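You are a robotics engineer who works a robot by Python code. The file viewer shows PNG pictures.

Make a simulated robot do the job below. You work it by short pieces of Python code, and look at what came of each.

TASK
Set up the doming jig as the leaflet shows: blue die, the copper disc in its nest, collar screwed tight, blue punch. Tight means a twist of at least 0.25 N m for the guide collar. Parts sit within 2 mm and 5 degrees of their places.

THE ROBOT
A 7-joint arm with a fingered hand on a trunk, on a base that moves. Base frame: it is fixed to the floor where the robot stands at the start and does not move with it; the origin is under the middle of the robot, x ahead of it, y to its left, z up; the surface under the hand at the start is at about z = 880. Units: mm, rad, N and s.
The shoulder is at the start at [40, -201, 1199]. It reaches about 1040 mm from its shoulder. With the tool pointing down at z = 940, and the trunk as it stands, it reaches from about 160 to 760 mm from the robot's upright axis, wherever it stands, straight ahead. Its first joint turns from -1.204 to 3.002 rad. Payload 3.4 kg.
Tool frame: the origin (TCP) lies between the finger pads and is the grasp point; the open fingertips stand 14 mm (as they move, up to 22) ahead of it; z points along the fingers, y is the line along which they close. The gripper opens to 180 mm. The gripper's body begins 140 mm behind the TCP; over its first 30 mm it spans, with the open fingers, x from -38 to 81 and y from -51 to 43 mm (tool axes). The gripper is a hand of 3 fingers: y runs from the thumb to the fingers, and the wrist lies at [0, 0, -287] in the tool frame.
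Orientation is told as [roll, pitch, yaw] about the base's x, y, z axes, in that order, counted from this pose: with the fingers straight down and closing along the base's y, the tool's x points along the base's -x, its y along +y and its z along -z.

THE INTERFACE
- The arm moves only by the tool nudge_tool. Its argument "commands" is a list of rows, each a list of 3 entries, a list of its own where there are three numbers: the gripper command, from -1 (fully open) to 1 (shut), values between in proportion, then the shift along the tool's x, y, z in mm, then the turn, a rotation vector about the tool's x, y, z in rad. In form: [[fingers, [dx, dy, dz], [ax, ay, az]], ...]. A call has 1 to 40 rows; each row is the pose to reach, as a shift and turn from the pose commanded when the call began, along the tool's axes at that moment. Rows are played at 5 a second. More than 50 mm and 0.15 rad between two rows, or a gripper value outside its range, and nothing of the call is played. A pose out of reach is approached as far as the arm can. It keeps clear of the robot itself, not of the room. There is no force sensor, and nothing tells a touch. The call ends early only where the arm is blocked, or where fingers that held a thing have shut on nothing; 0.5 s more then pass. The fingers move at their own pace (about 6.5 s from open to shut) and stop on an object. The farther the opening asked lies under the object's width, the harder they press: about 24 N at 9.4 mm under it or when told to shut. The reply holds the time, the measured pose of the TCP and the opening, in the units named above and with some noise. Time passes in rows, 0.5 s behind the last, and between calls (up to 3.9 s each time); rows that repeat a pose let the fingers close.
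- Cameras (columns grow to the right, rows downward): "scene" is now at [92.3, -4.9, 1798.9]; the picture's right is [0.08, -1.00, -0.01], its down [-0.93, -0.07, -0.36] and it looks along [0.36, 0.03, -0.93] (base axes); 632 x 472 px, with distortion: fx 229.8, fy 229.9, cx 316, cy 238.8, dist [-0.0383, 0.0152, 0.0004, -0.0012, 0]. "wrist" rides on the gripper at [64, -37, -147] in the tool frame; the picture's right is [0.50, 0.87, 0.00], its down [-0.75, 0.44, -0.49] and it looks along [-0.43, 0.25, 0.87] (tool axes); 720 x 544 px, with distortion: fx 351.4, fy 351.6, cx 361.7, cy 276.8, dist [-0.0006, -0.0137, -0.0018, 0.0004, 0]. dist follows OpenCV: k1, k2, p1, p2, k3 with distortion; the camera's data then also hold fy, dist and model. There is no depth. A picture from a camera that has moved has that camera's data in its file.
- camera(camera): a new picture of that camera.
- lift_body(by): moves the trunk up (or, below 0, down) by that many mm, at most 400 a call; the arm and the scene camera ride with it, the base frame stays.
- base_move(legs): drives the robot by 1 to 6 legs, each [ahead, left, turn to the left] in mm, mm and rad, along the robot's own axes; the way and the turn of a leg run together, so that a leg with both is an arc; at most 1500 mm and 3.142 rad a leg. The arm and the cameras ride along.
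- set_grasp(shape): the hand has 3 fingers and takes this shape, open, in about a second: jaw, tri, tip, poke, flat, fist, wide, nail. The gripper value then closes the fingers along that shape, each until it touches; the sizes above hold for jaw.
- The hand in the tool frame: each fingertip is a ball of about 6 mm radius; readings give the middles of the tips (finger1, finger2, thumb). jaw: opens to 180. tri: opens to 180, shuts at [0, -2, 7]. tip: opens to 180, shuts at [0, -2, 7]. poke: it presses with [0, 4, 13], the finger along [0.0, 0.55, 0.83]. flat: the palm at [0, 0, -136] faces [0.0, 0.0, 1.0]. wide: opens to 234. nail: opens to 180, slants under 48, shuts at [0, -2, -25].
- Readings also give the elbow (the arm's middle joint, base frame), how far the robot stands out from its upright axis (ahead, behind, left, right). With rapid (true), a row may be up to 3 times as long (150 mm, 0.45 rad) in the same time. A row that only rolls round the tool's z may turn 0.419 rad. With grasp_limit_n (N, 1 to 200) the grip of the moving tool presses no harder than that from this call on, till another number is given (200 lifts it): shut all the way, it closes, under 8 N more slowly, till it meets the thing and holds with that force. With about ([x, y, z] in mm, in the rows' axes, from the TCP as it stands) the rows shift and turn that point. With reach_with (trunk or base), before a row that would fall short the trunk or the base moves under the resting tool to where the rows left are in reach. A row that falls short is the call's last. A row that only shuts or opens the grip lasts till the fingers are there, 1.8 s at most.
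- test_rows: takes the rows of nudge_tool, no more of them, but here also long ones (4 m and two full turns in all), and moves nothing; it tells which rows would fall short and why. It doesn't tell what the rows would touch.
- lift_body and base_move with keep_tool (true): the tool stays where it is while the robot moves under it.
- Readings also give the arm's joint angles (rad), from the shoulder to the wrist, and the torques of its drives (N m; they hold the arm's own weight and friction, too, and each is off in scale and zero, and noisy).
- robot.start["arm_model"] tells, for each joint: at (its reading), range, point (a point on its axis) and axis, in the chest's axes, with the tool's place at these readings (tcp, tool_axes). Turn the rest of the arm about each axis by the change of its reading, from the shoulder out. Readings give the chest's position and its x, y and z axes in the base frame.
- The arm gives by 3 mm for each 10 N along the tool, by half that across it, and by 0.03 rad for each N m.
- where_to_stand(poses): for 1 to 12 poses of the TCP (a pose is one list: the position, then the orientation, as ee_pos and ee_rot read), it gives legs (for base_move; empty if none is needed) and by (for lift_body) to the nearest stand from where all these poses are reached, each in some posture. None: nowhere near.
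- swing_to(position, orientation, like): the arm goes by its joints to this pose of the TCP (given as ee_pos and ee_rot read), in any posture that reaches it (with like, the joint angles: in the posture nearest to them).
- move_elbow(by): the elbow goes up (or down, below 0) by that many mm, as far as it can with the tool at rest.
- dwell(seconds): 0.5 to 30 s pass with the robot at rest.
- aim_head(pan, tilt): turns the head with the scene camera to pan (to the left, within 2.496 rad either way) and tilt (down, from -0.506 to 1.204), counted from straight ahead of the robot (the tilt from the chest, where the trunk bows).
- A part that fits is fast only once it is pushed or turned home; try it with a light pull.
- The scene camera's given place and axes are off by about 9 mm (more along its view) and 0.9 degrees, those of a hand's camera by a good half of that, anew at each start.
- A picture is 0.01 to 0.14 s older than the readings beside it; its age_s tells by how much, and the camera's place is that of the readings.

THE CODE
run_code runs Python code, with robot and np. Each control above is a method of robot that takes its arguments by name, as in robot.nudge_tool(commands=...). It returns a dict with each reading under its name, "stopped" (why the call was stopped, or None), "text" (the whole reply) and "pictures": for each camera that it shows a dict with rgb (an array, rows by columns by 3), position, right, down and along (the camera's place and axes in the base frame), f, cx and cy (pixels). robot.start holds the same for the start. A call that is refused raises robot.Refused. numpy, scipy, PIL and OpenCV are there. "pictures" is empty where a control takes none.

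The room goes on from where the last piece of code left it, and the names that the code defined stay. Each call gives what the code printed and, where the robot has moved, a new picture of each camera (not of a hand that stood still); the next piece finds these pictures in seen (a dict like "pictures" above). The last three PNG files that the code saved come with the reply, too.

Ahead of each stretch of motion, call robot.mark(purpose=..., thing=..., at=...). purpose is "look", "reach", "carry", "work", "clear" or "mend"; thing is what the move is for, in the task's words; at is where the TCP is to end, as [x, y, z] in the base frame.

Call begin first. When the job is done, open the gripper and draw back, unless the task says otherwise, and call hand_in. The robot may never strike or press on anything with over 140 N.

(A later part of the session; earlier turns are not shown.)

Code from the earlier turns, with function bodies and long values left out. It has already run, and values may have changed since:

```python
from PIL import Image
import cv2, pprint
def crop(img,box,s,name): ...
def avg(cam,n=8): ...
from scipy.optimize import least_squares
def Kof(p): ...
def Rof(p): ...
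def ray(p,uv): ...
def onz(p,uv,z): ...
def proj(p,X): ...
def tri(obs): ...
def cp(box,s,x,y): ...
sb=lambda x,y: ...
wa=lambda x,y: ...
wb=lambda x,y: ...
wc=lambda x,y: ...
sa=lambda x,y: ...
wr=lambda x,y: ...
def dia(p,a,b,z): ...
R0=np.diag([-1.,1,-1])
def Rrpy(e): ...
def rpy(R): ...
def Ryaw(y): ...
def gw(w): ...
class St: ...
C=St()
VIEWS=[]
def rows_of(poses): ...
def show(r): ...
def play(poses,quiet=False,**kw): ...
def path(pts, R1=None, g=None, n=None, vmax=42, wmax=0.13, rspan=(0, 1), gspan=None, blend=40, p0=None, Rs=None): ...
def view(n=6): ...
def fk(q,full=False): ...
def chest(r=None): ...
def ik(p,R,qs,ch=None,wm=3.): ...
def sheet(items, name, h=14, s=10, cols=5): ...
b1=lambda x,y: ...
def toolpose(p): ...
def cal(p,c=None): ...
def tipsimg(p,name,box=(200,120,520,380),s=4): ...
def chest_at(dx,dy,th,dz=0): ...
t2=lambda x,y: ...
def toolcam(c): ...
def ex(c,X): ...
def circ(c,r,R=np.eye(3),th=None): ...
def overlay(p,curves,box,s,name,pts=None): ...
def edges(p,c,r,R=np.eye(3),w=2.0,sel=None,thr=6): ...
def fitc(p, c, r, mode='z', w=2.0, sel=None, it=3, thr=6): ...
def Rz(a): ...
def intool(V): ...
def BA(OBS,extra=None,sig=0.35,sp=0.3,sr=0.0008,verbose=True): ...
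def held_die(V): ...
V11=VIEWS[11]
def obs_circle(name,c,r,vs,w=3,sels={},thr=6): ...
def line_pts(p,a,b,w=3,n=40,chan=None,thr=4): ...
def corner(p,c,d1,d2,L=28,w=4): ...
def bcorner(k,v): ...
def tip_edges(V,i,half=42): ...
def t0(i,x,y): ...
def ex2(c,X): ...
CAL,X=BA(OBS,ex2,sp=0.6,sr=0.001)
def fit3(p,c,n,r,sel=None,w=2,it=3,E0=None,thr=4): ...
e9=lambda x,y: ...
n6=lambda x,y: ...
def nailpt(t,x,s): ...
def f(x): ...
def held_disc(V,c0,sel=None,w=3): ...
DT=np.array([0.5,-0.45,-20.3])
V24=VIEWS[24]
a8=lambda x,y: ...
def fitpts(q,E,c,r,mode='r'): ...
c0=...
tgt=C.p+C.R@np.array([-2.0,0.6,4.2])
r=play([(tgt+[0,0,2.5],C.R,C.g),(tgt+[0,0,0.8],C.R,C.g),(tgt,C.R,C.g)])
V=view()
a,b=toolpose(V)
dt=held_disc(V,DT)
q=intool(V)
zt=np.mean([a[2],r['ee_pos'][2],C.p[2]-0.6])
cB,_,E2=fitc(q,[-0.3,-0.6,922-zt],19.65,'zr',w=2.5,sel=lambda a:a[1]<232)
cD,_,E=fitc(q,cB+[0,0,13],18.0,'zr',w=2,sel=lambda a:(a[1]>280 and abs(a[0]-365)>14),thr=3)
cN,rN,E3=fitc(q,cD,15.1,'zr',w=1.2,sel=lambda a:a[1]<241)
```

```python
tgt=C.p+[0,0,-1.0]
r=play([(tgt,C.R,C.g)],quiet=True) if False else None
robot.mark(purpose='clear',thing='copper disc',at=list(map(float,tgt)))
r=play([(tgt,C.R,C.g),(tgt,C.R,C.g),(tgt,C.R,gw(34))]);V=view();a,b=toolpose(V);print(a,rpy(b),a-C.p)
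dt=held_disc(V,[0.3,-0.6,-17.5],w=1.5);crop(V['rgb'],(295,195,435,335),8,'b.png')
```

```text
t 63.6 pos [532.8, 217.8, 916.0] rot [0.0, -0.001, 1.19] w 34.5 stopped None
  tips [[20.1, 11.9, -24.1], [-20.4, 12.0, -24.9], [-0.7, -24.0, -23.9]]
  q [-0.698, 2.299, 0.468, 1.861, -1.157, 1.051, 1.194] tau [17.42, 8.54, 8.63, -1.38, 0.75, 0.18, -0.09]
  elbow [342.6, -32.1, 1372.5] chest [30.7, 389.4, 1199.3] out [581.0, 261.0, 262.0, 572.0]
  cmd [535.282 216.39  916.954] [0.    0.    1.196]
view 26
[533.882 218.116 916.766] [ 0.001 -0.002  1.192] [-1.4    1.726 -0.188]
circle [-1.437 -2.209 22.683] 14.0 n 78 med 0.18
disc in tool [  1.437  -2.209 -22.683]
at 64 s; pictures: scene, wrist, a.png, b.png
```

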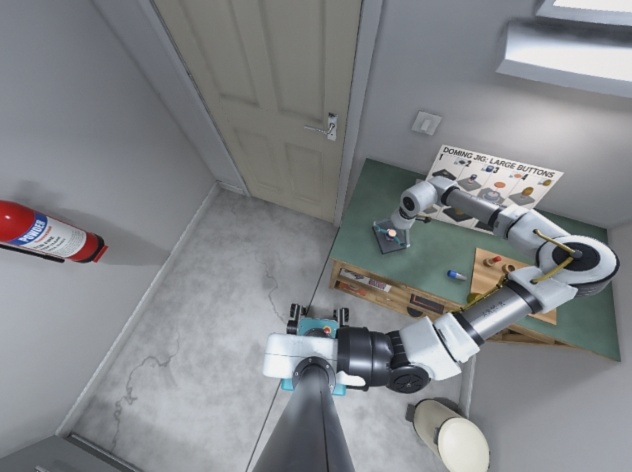

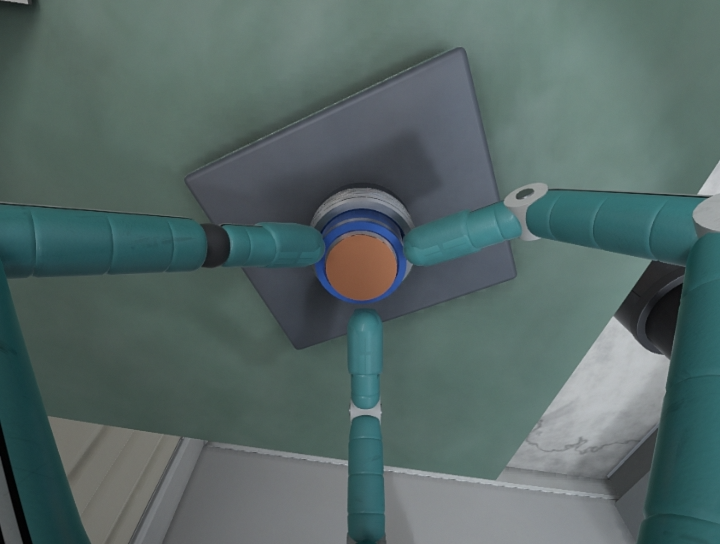

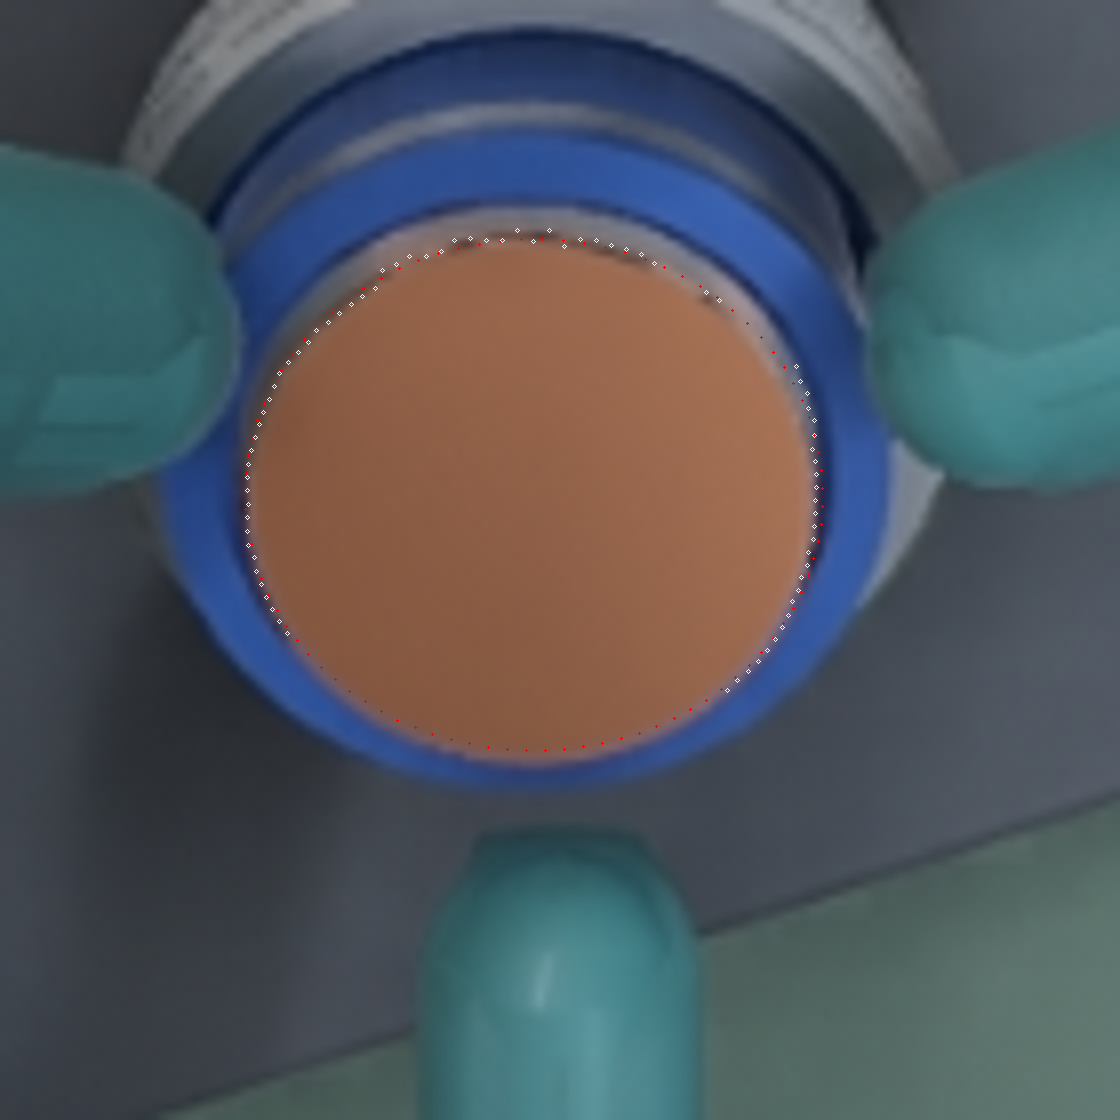

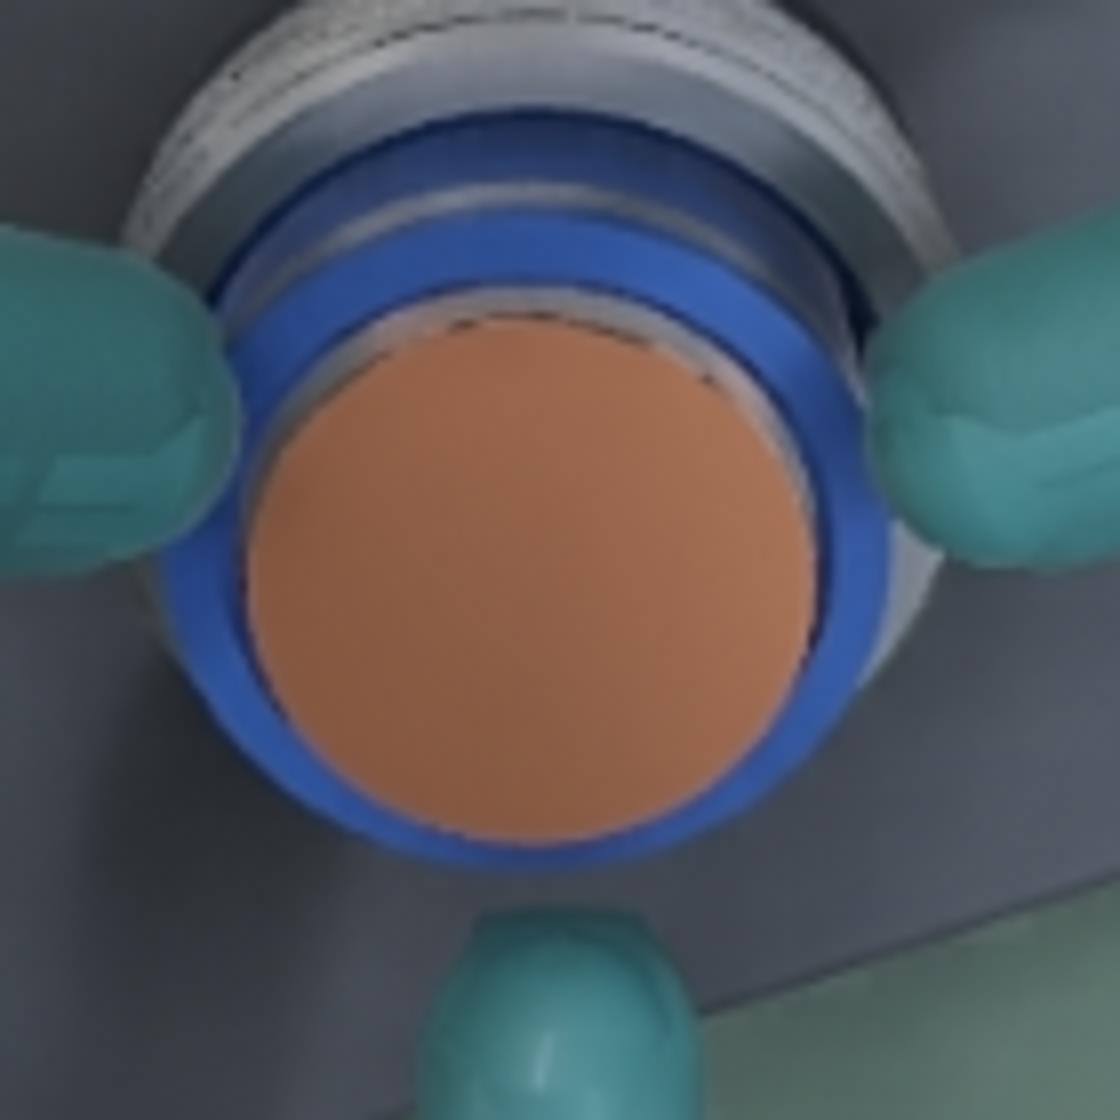

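```python
V26=view(10);q=intool(V26);b8=lambda x,y:cp((295,195),8,x,y)
zt=916.5
cB,_,E2=fitc(q,[-0.3,-1,922-zt],19.65,'zr',w=2,sel=lambda a:a[1]<232)
cD,_,E=fitc(q,[-0.3,-1.5,935-zt],18.0,'zr',w=2.5,sel=lambda a:(a[1]>266),thr=3)
cD2,rD2,E=fitc(q,cD,18.0,'z',w=1.5,sel=lambda a:(a[1]>266),thr=3)
cN,rN,E3=fitc(q,cD,15.3,'z',w=0.8,sel=lambda a:a[1]<282,thr=3)
E0=np.array([b8(*t) for t in[(247,590),(290,440),(400,355),(530,322),(660,355),(775,460),(816,590),(770,735),(660,818),(535,846),(400,815),(290,722)]])
cc,F,E4=fit3(q,[0.5,0,19],[0,0,1],14,E0=E0,w=0.8,it=3)
print('offset',R0@(cc-cD))
overlay(q,[circ(cD,18.),circ(cB,19.65),circ(cN,rN),circ(cc,14,F)],(295,195,435,335),8,'a.png')
print('nail2',R0@onz(q,b8(560,905),18.0))
```

```text
view 27
circle [-0.392 -1.515  5.5  ] 19.65 n 37 med 0.041
circle [-0.103 -1.895 18.5  ] 18.0 n 59 med 0.058
circle [-0.414 -2.082 18.5  ] 18.3 n 58 med 0.045
circle [-0.047 -1.815 18.5  ] 15.27 n 57 med 0.078
c [-0.275 -1.755 21.149] n [-0.054 -0.039  0.998] tilt 3.8 N 105 med 0.042
offset [ 0.172  0.14  -2.649]
nail2 [-16.848   9.748 -18.   ]
at 64 s; pictures: a.png
```

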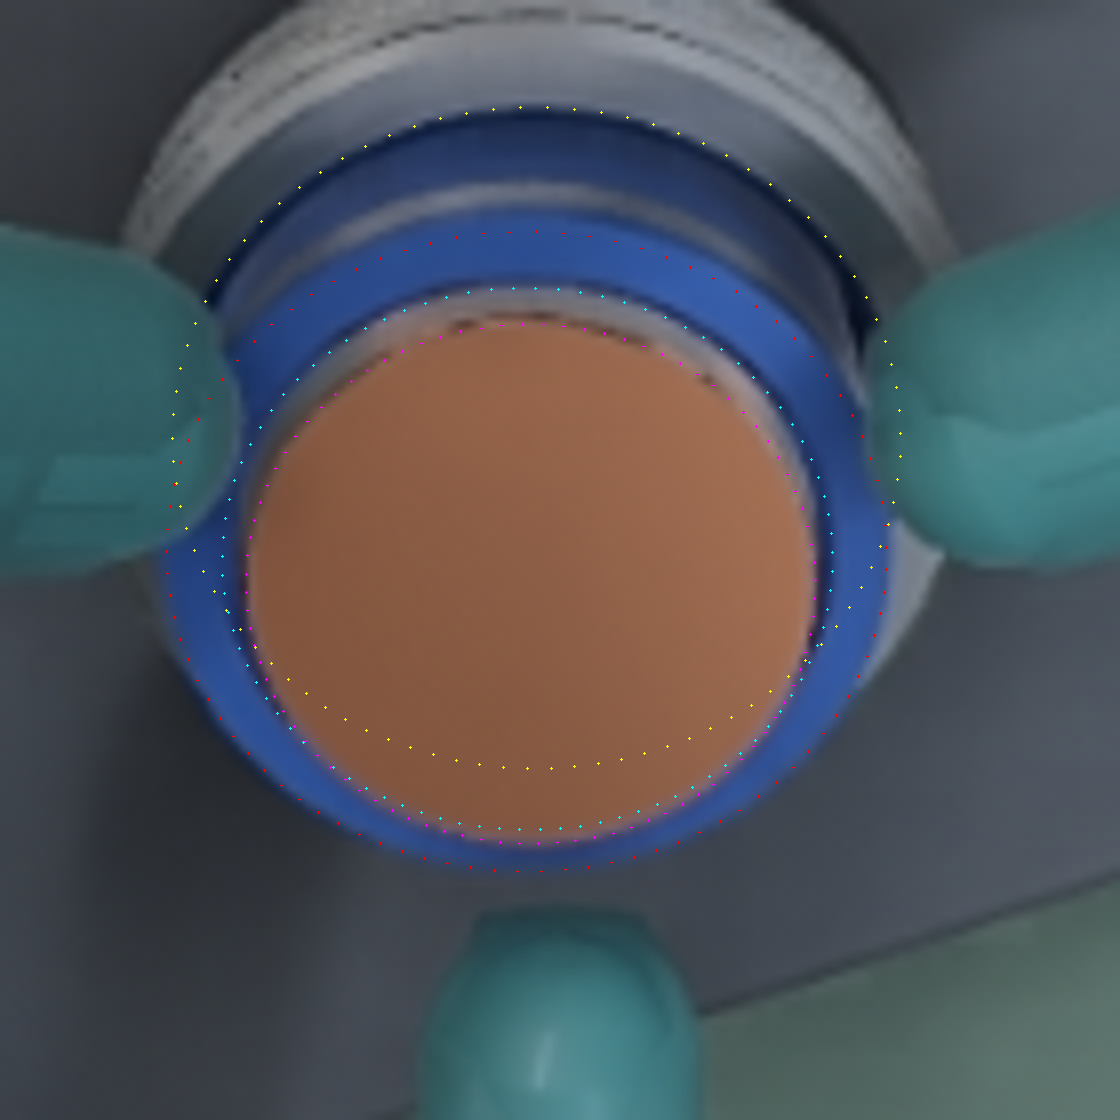

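```python
PL=np.array([X['c1'],X['c2'],X['c3'],X['c1']+X['c3']-X['c2']]);pc=(X['c1']+X['c3'])/2
e1=X['c2']-X['c1'];e1[2]=0;e1/=np.linalg.norm(e1);e2=np.cross([0,0,1],e1);pc[2]=899.5
RECT=np.array([pc-65*e1-55*e2,pc+65*e1-55*e2,pc+65*e1+55*e2,pc-65*e1+55*e2])
def teal(p,e):
    x,y=int(round(e[0])),int(round(e[1]));w=p['rgb'][max(y-4,0):y+5,max(x-4,0):x+5].astype(int);return ((w[...,2]-w[...,0]>30)|(w.sum(2)>520)).any()
def plate_fix(V,rot=False):
    p=cal(V);d=np.zeros(4)
    for it in range(2):
        pp=dict(p);pp['position']=p['position']+d[:3];Es=[]
        for i in(1,2,3):
            A,Bb=RECT[i],RECT[(i+1)%4];E=line_pts(pp,A+(Bb-A)*.05,A+(Bb-A)*.95,w=4 if it==0 else 1.5,n=70,thr=3);Es.append((A,Bb,np.array([ray(p,e)[1] for e in E if not teal(p,e)])))
        def f(x):
            o=p['position']+x[:3];out=[]
            for A,Bb,D in Es:
                D=D@Rz(x[3]).T;Q=o+D*((A[2]-o[2])/D[:,2])[:,None];u=(Bb-A)/np.linalg.norm(Bb-A);out.append(np.cross(u,Q-A)[:,2])
            return np.concatenate(out)
        s=least_squares(f,d,loss='cauchy',f_scale=0.3 if it==0 else 0.1,x_scale=[1,1,1,.01]);d=s.x
    print('plate fix',d[:3],'yaw deg',np.degrees(d[3]).round(2),'med',np.median(abs(s.fun)).round(3),len(s.fun))
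    p['position']=p['position']+d[:3]
    for k in('right','down','along'): p[k]=Rz(d[3])@p[k]
    return p
def rect(p,c,h=26,s=20,ang=1.196+np.radians(120)):
    g=(np.arange(2*h*s)+.5)/s-h;u=np.array([np.cos(ang),np.sin(ang),0]);v=np.array([np.sin(ang),-np.cos(ang),0])
    Q=np.array(c)+g[None,:,None]*u+g[:,None,None]*v;uv=proj(p,Q.reshape(-1,3)).reshape(len(g),len(g),2).astype(np.float32)
    return cv2.remap(p['rgb'],uv[...,0],uv[...,1],cv2.INTER_CUBIC)
PF={v:plate_fix(VIEWS[v]) for v in(5,6,10,23,24,25,27)}
ims=[]
for v in(10,23,27):
    p=PF[v];print(v);u=proj(p,[536.4,216.3,935.5])[0]
    cb,_,_=fitc(p,[536.4,216.3,922],19.65,'zr',w=1.5,sel=lambda a:a[1]<u[1]-(10 if v<27 else 30))
    c1_,r1_,_=fitc(p,[536.4,216.3,935.5],18.1,'zr',w=2,sel=lambda a:a[1]>u[1]+2 and (v!=23 or a[1]<238))
    c2_,r2_,_=fitc(p,c1_,15.25,'z',w=0.7,sel=lambda a:(v!=23 or a[1]<236) and a[1]<282,thr=3)
    im=rect(p,c1_,h=22,s=14)
    for rr in(14,15.25,18.1):
        for t in np.linspace(0,2*np.pi,48,endpoint=False): cv2.circle(im,(int(308+14*rr*np.cos(t)),int(308+14*rr*np.sin(t))),1,(255,255,0),-1)
    ims.append(im)
Image.fromarray(np.hstack(ims[1:])).save('a.png')
```

```text
plate fix [-0.36  -0.295  1.904] yaw deg 0.06 med 0.071 101
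plate fix [-1.244 -0.124  2.641] yaw deg -0.04 med 0.049 89
plate fix [ 0.666 -1.384  4.798] yaw deg -0.08 med 0.054 149
plate fix [0.355 0.163 2.016] yaw deg -0.11 med 0.054 101
plate fix [ 1.542 -0.998  0.979] yaw deg -0.05 med 0.057 145
plate fix [ 0.056 -0.105 -1.199] yaw deg -0.1 med 0.038 144
plate fix [ 1.134  0.069 -1.31 ] yaw deg 0.02 med 0.045 154
10
circle [536.344 216.548 922.   ] 19.65 n 54 med 0.071
circle [535.884 217.591 935.5  ] 18.1 n 56 med 0.256
circle [535.791 217.091 935.5  ] 15.08 n 82 med 0.138
23
circle [535.181 217.046 922.   ] 19.65 n 56 med 0.058
circle [534.81  217.603 935.5  ] 18.1 n 23 med 0.102
circle [534.749 217.369 935.5  ] 15.1 n 70 med 0.111
27
circle [536.326 216.899 922.   ] 19.65 n 40 med 0.036
circle [536.89  216.161 935.5  ] 18.1 n 57 med 0.048
circle [536.899 215.985 935.5  ] 15.18 n 54 med 0.043
at 64 s; pictures: a.png
```

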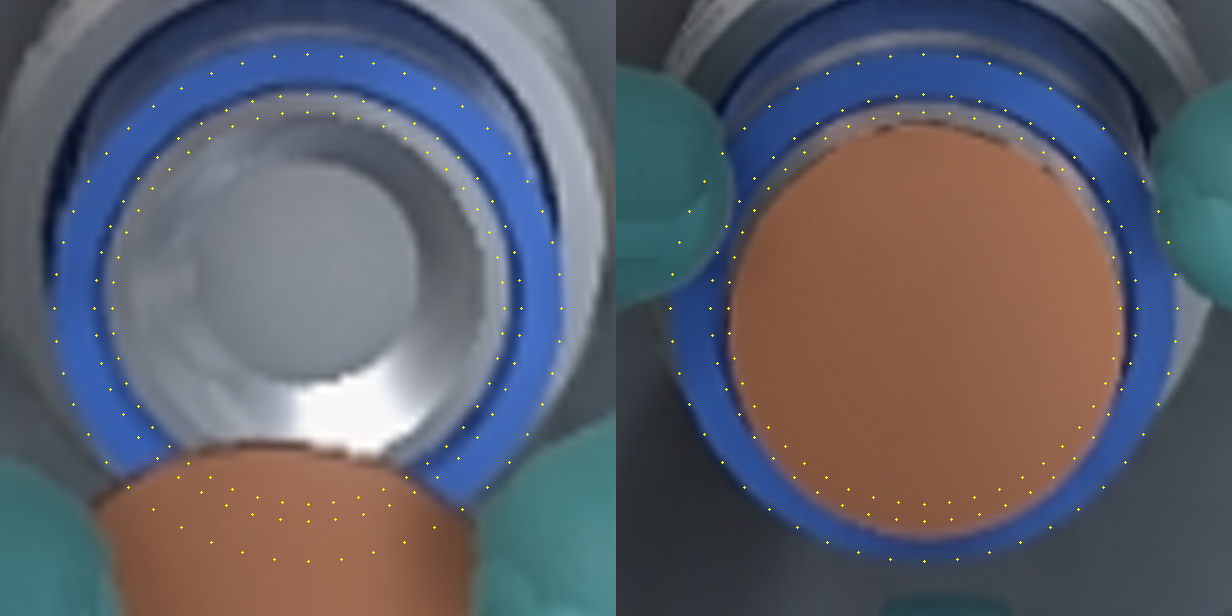

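```python
u=C.R@np.array([-0.866,0.5,0]);v=C.R@np.array([0.5,0.866,0]);s=C.p.copy();Z=np.array([0,0,1.])
pts=[s+2.0*Z,s+2.4*Z-1.5*v-1.5*u,s+2.2*Z-1.57*v-3.5*u,s+1.0*Z-1.57*v-3.6*u,s+0.3*Z-1.57*v-3.8*u,s+0.3*Z-1.57*v-4.8*u,s+0.3*Z-1.57*v-6*u,s+0.3*Z-1.57*v-6.9*u]
robot.mark(purpose='mend',thing='copper disc',at=list(map(float,pts[-1])))
r=play([(p_,C.R,C.g) for p_ in pts]);V=view();a,b=toolpose(V);print(a,rpy(b),a-C.p)
crop(V['rgb'],(295,205,435,345),8,'b.png')
```

```text
t 65.5 pos [537.0, 211.5, 916.8] rot [0.0, -0.001, 1.19] w 33.9 stopped None
  tips [[20.1, 11.9, -24.1], [-22.3, 13.1, -24.4], [-0.2, -22.7, -23.7]]
  q [-0.703, 2.279, 0.476, 1.85, -1.166, 1.065, 1.18] tau [17.16, 8.47, 7.29, -2.72, 0.0, 0.32, -0.03]
  elbow [337.4, -35.6, 1365.2] chest [30.4, 389.6, 1199.8] out [582.0, 261.0, 262.0, 576.0]
  cmd [537.857 209.799 917.254] [0.    0.    1.196]
view 28
[536.673 210.834 917.076] [ 0.001 -0.002  1.193] [-1.185  1.035 -0.178]
at 66 s; pictures: scene, wrist, b.png
```

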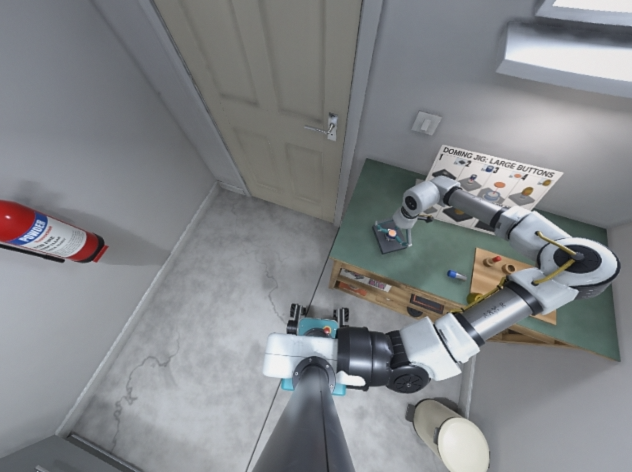

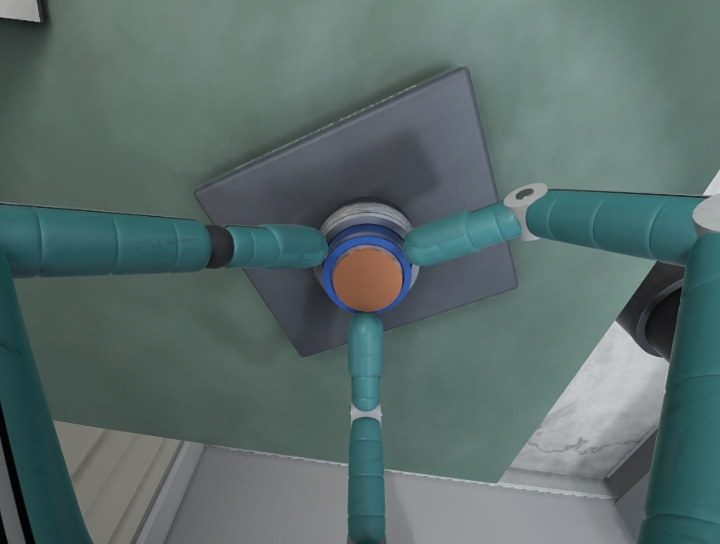

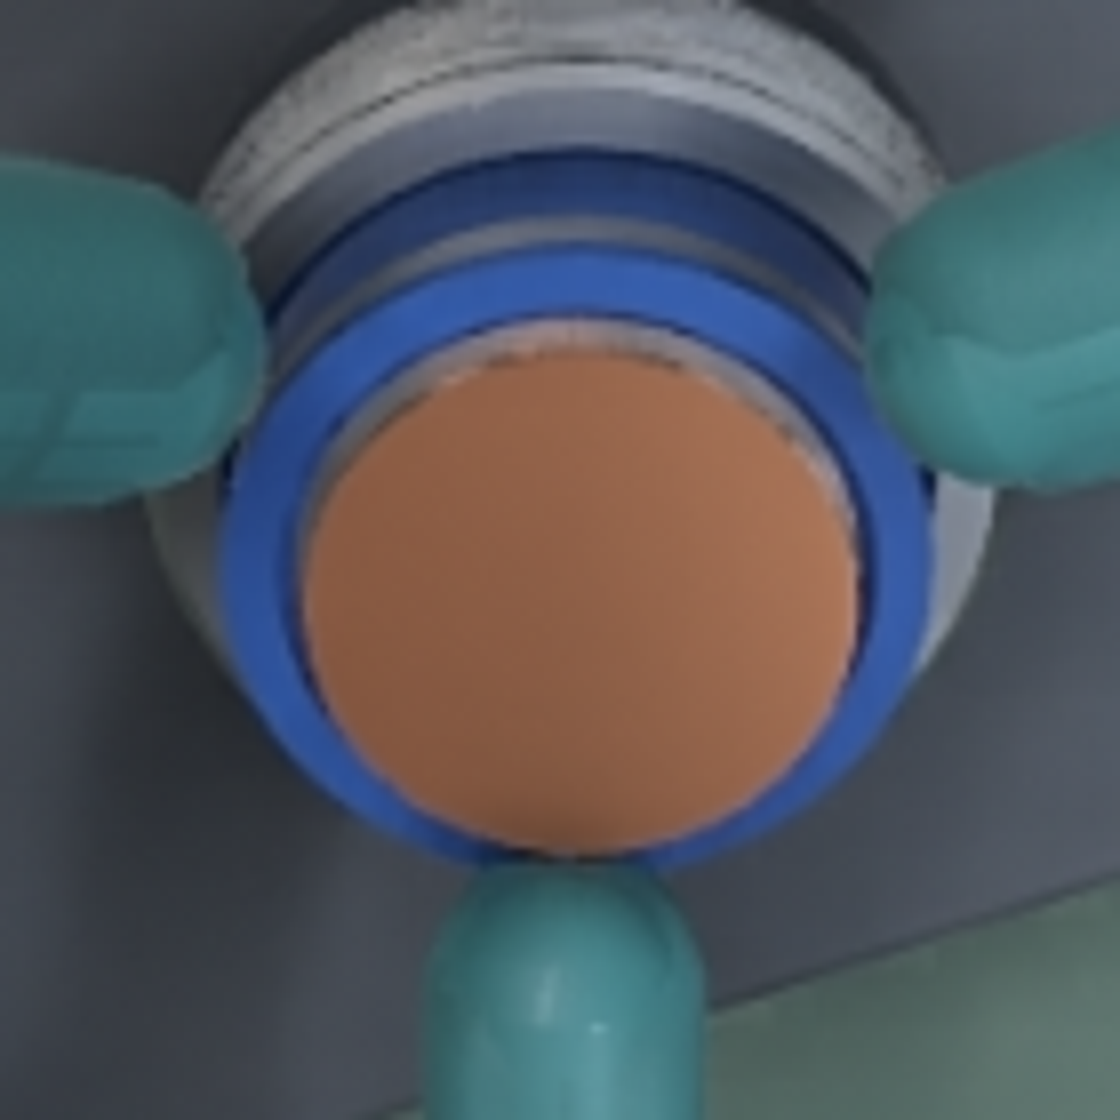

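```python
s=C.p.copy()
pts=[s+0.2*Z+1.6*u,s+0.7*Z+1.9*u,s+0.9*Z+1.6*u,s+0.9*Z+1.0*u,s+0.9*Z+0.4*u,s+0.9*Z]
r=play([(p_,C.R,C.g) for p_ in pts]);V=view();a,b=toolpose(V);print(a,rpy(b),a-C.p)
crop(V['rgb'],(295,205,435,345),8,'b.png')
```

```text
t 66.9 pos [536.9, 213.7, 915.7] rot [-0.001, -0.001, 1.193] w 33.2 stopped None
  tips [[20.1, 11.9, -24.1], [-21.7, 11.6, -24.1], [-0.2, -22.7, -23.7]]
  q [-0.702, 2.281, 0.475, 1.85, -1.166, 1.065, 1.18] tau [17.79, 8.26, 7.22, -2.83, -0.04, 0.48, 0.0]
  elbow [338.3, -37.3, 1367.5] chest [30.1, 389.4, 1200.4] out [582.0, 261.0, 262.0, 575.0]
  cmd [537.857 209.799 918.154] [0.    0.    1.196]
view 29
[537.814 213.56  917.279] [-0.001 -0.002  1.194] [-0.043  3.761 -0.874]
at 67 s; pictures: scene, wrist, b.png
```

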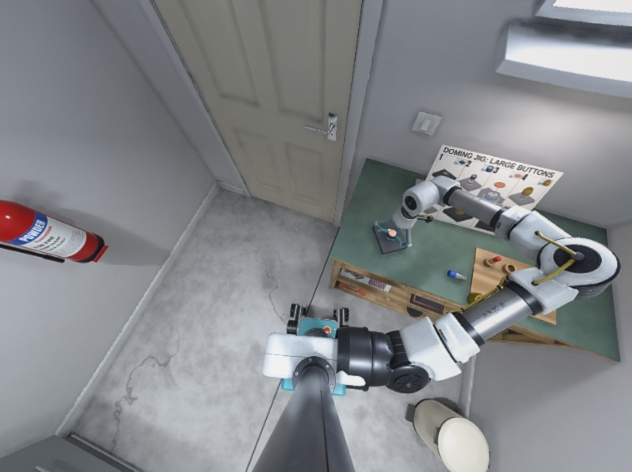

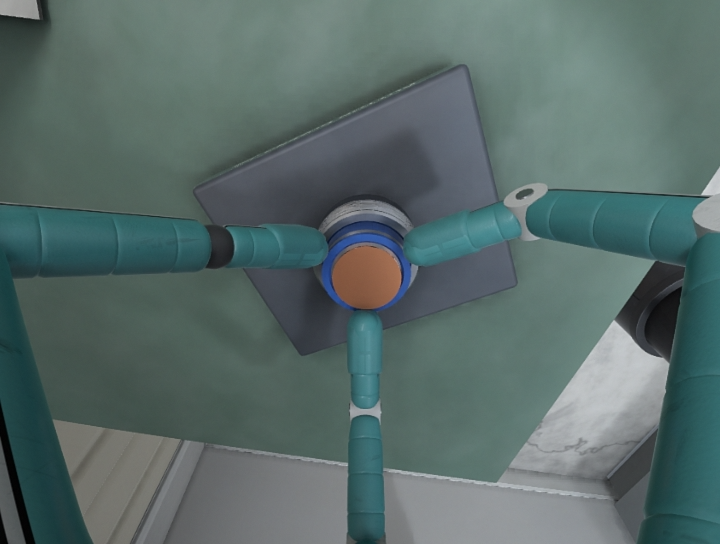

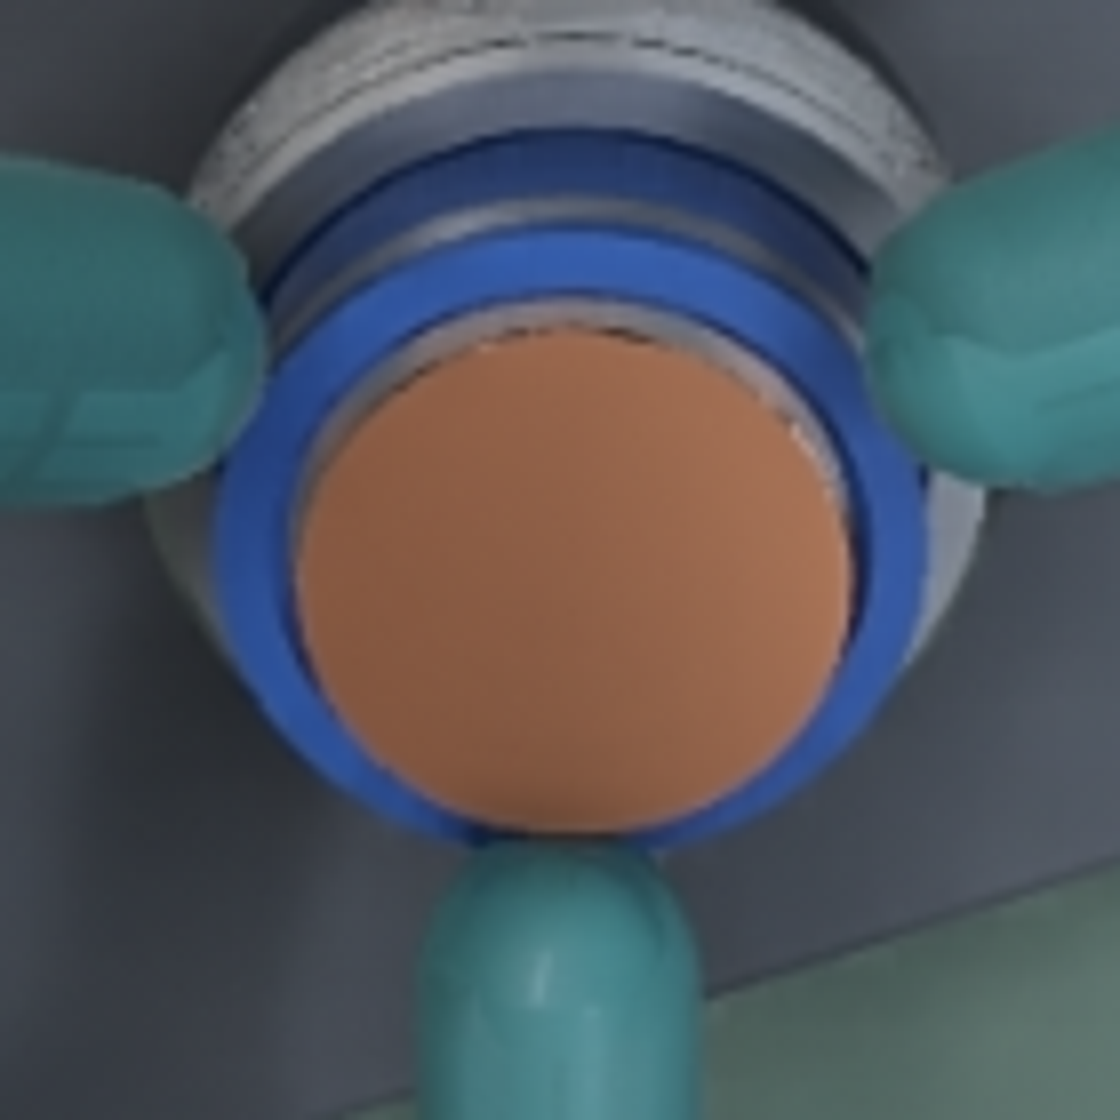

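```python
for vv in(25,27,28,29):
    p=plate_fix(VIEWS[vv]);PF[vv]=p;tc=toolcam(CAL);Rt=Rof(p)@Rof(tc).T;t=p['position']-Rt@tc['position'];print(vv,'tcp',t,'cmd',VIEWS[vv]['cmd'][0],'ball2',t+Rt@VIEWS[vv]['tips'][1])
ims=[]
for vv in(28,29):
    p=PF[vv];uu=proj(p,[536.4,216.3,935.5])[0]
    c1_,r1_,_=fitc(p,[536.6,216.1,935.5],18.1,'z',w=2,sel=lambda a:a[1]>uu[1]+2 and abs(a[0]-365)>15)
    im=rect(p,c1_,h=22,s=14)
    for rr in(14,15.25,18.1):
        for t in np.linspace(0,2*np.pi,48,endpoint=False): cv2.circle(im,(int(308+14*rr*np.cos(t)),int(308+14*rr*np.sin(t))),1,(255,255,0),-1)
    ims.append(im)
Image.fromarray(np.hstack(ims)).save('a.png')
ims=[np.array(Image.fromarray((255*(VIEWS[vv]['rgb']/255.)**0.7).astype(np.uint8)).crop((340,295,390,385)).resize((450,810),Image.BICUBIC)) for vv in(27,28,29)]
Image.fromarray(np.hstack(ims)).save('b.png')
```

```text
plate fix [ 0.056 -0.105 -1.199] yaw deg -0.1 med 0.038 144
25 tcp [535.425 217.721 917.151] cmd [535.282 216.39  917.954] ball2 [532.669 234.856 943.009]
plate fix [ 1.134  0.069 -1.31 ] yaw deg 0.02 med 0.045 154
27 tcp [535.001 218.183 915.456] cmd [535.282 216.39  916.954] ball2 [531.386 241.516 940.409]
plate fix [ 1.194 -0.358  0.773] yaw deg -0.15 med 0.081 148
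28 tcp [538.041 210.502 917.849] cmd [537.857 209.799 917.254] ball2 [534.146 236.011 942.31 ]
plate fix [-0.192 -0.551 -0.82 ] yaw deg -0.06 med 0.045 153
29 tcp [537.691 213.019 916.459] cmd [537.857 209.799 918.154] ball2 [534.888 237.437 940.586]
circle [536.424 215.035 935.5  ] 18.46 n 42 med 0.047
circle [536.663 215.743 935.5  ] 18.17 n 40 med 0.053
at 67 s; pictures: a.png, b.png
```

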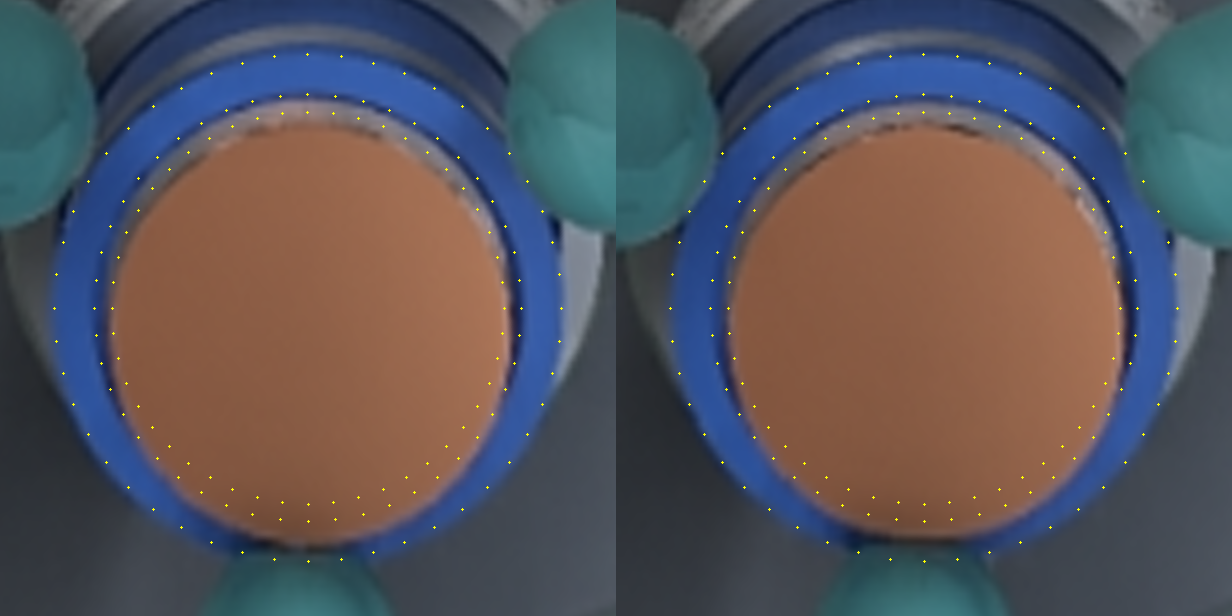

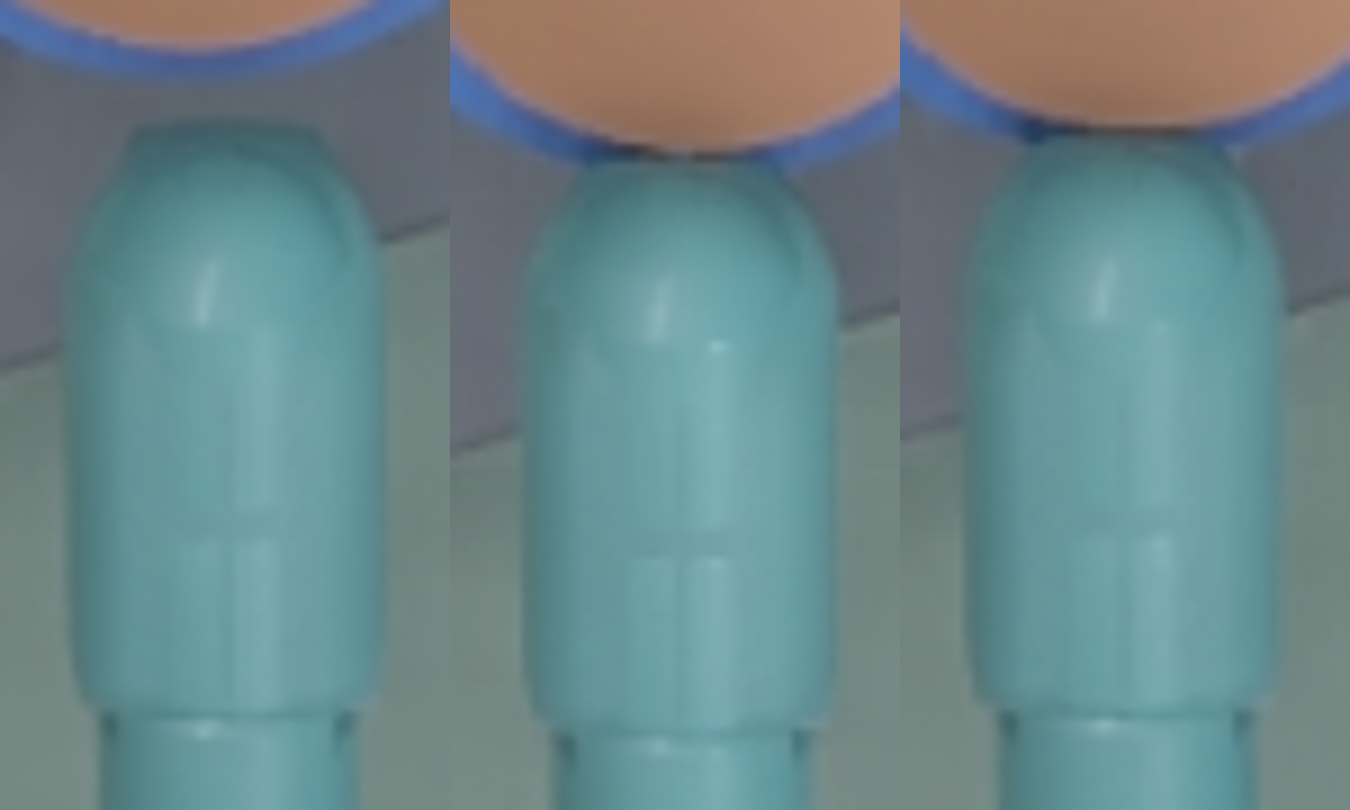

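```python
s=C.p.copy()
pts=[s+0.3*Z+2.6*u,s+2.5*Z+2.8*u,s+3.6*Z+2.4*u,s+3.0*Z+1.7*u,s+1.8*Z+1.5*u]
r=play([(p_,C.R,C.g) for p_ in pts]);V=view();a,b=toolpose(V);print(a,rpy(b),a-C.p)
def nestcheck(V):
    q=intool(V);a,b=toolpose(V);zt=(a[2]+V['ee_pos'][2])/2
    c0=R0@(b.T@(np.array([536.5,216,935.8])-(a+V['ee_pos'])/2));uu=proj(q,c0)[0]
    c1_,r1_,_=fitc(q,c0,18.1,'zr',w=3,sel=lambda a:a[1]>uu[1]+2 and abs(a[0]-365)>22)
    m=(V['rgb'][...,2].astype(int)-V['rgb'][...,1]>35);m[:200]=0
    c1_,r1_,_=fitc(q,c1_,18.1,'z',w=1.2,sel=lambda a:a[1]>uu[1]+2 and abs(a[0]-365)>15)
    im=rect(q,c1_,h=24,s=20,ang=np.radians(120))
    for rr in(14,15.25,18.1):
        for t in np.linspace(0,2*np.pi,48,endpoint=False): cv2.circle(im,(int(480+20*rr*np.cos(t)),int(480+20*rr*np.sin(t))),1,(255,255,0),-1)
    Image.fromarray(im).save('a.png');print('die in tool',R0@c1_,'ball2 r',np.linalg.norm(V['tips'][1][:2]-(R0@c1_)[:2]),'nail z',zt-V['tips'][1][2]-6.8)
nestcheck(V)
```

```text
t 68.3 pos [537.9, 213.0, 917.2] rot [-0.001, 0.0, 1.191] w 33.1 stopped None
  tips [[20.1, 11.9, -24.1], [-19.8, 11.5, -25.0], [-0.2, -22.7, -23.7]]
  q [-0.698, 2.281, 0.475, 1.85, -1.162, 1.068, 1.178] tau [16.52, 9.93, 8.16, -2.0, 0.56, -0.13, 0.01]
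  elbow [339.0, -33.8, 1371.4] chest [29.8, 389.1, 1199.6] out [582.0, 261.0, 262.0, 576.0]
  cmd [537.635 211.282 919.954] [0.    0.    1.196]
view 30
[537.535 212.193 918.873] [ 0.003 -0.003  1.194] [-0.099  0.911 -1.081]
circle [ 2.19   2.547 17.75 ] 18.1 n 33 med 0.048
circle [ 2.302  2.605 17.75 ] 18.01 n 39 med 0.042
die in tool [ -2.302   2.605 -17.75 ] ball2 r 19.629073697810963 nail z 936.2363635087479
at 68 s; pictures: scene, wrist, a.png
```

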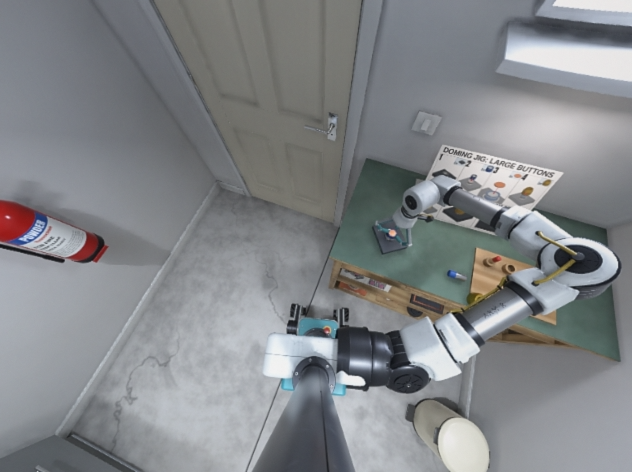

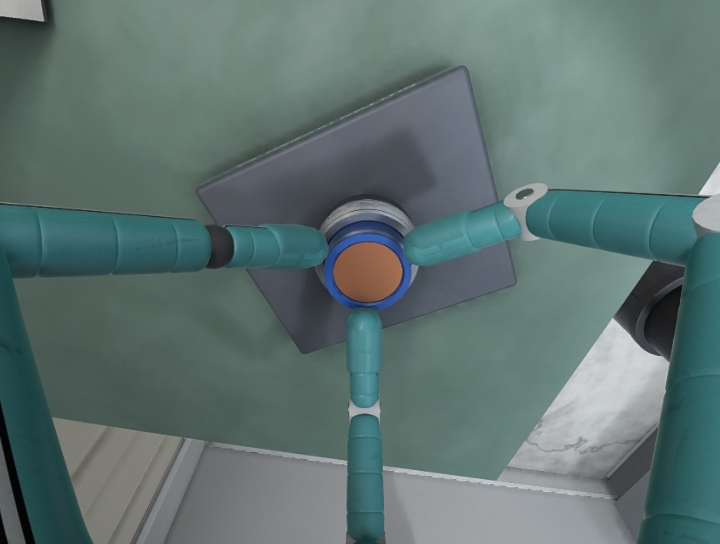

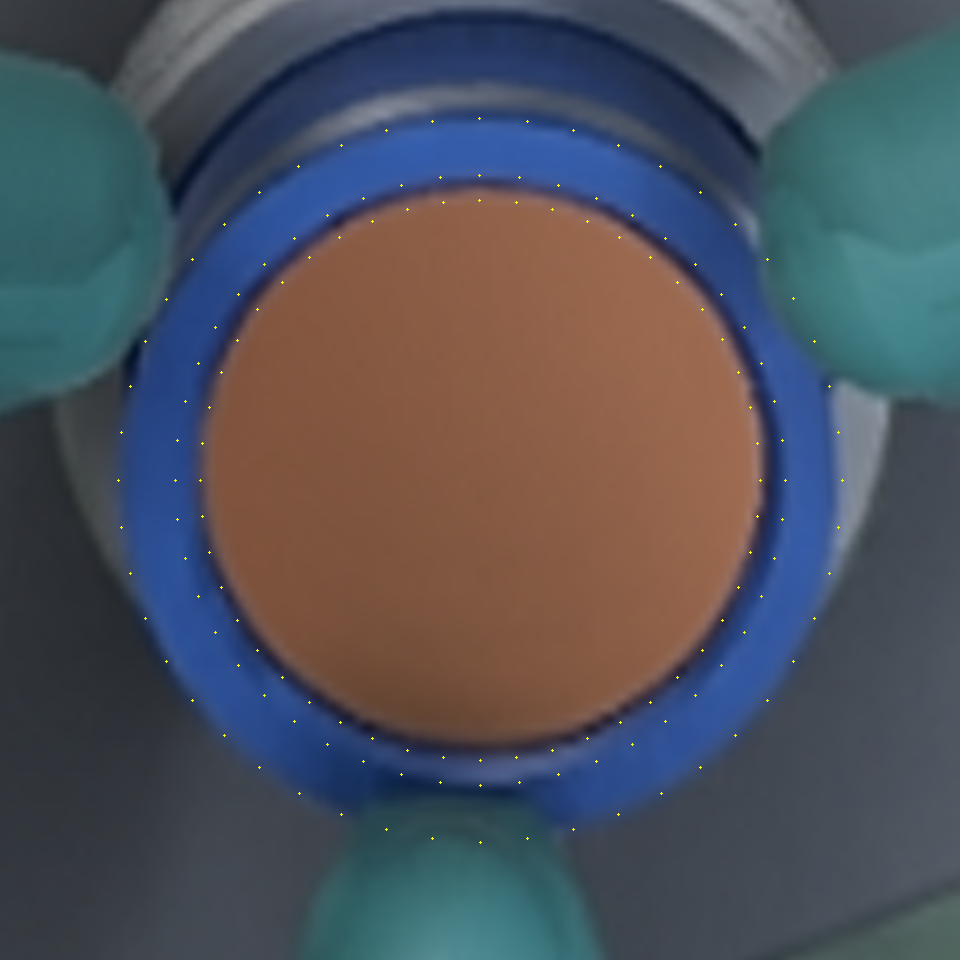

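```python
p0=cal(VIEWS[0]);p11=cal(V11);b5=lambda x,y:cp((380,0),5,x,y)
def frame(n):
    n=np.array(n,float)/np.linalg.norm(n);e=np.cross([0,1,0],n);e/=np.linalg.norm(e);return np.c_[e,np.cross(n,e),n]
def multi_circle(ps,c,n,radii,w=2,it=4,E0=None,fixr=False,sels=None,thr=8):
    c=np.array(c,float);n=np.array(n,float);radii=np.array(radii,float)
    for k in range(it):
        F=frame(n);data=[]
        for i,p in enumerate(ps):
            for j,rr in enumerate(radii):
                E=(E0[i] if j==0 else []) if(k==0 and E0) else edges(p,c,rr,F,w=w,sel=lambda a:4<a[1]<539 and 4<a[0]<715 and (sels is None or sels[i] is None or sels[i](a)),thr=thr)
                if len(E): data.append((j,p['position'],np.array([ray(p,e)[1] for e in E])))
        def f(x):
            m=F@np.r_[x[3:5],1];m/=np.linalg.norm(m);out=[(x[5:]-radii)*(100 if fixr else 0.3)]
            for j,o,D in data:
                t=((x[:3]-o)@m)/(D@m);out.append((np.linalg.norm(o+D*t[:,None]-x[:3],axis=1)-x[5+j])*351/t)
            return np.concatenate(out)
        s=least_squares(f,np.r_[c,0,0,radii],loss='soft_l1',f_scale=0.2);c=s.x[:3];n=F@np.r_[s.x[3:5],1];n/=np.linalg.norm(n);radii=radii if fixr else s.x[5:]
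    print('c',c,'n',n,'tilt',np.degrees(np.arccos(n[2])).round(1),'r',radii,'med px',np.median(abs(s.fun)).round(3));return c,n,radii
E0=[[wa(*t) for t in[(428,420),(470,310),(600,246),(700,305),(715,380),(660,495),(550,545),(450,490)]],[b5(*t) for t in[(158,10),(152,90),(200,240),(360,329),(520,255),(596,80),(590,5)]]]
cc,nc,rc=multi_circle([p0,p11],[360,-151,930],[-0.15,0,1],[21,14.3],E0=E0,w=2.5)
F=frame(nc)
for p,box,s,nm in((p0,(465,195,540,265),13,'a.png'),(p11,(380,0,510,110),8,'b.png'),(cal(VIEWS[4]),(510,295,590,390),11,'c.png')):
    overlay(p,[circ(cc,rc[0],F),circ(cc,rc[1],F),circ(cc-19*nc,28,F),circ(cc-44*nc,28,F)],box,s,nm)
```

```text
c [ 360.015 -150.455  931.444] n [-0.2    0.038  0.979] tilt 11.7 r [22.007 15.269] med px 0.151
at 68 s; pictures: a.png, b.png, c.png
```

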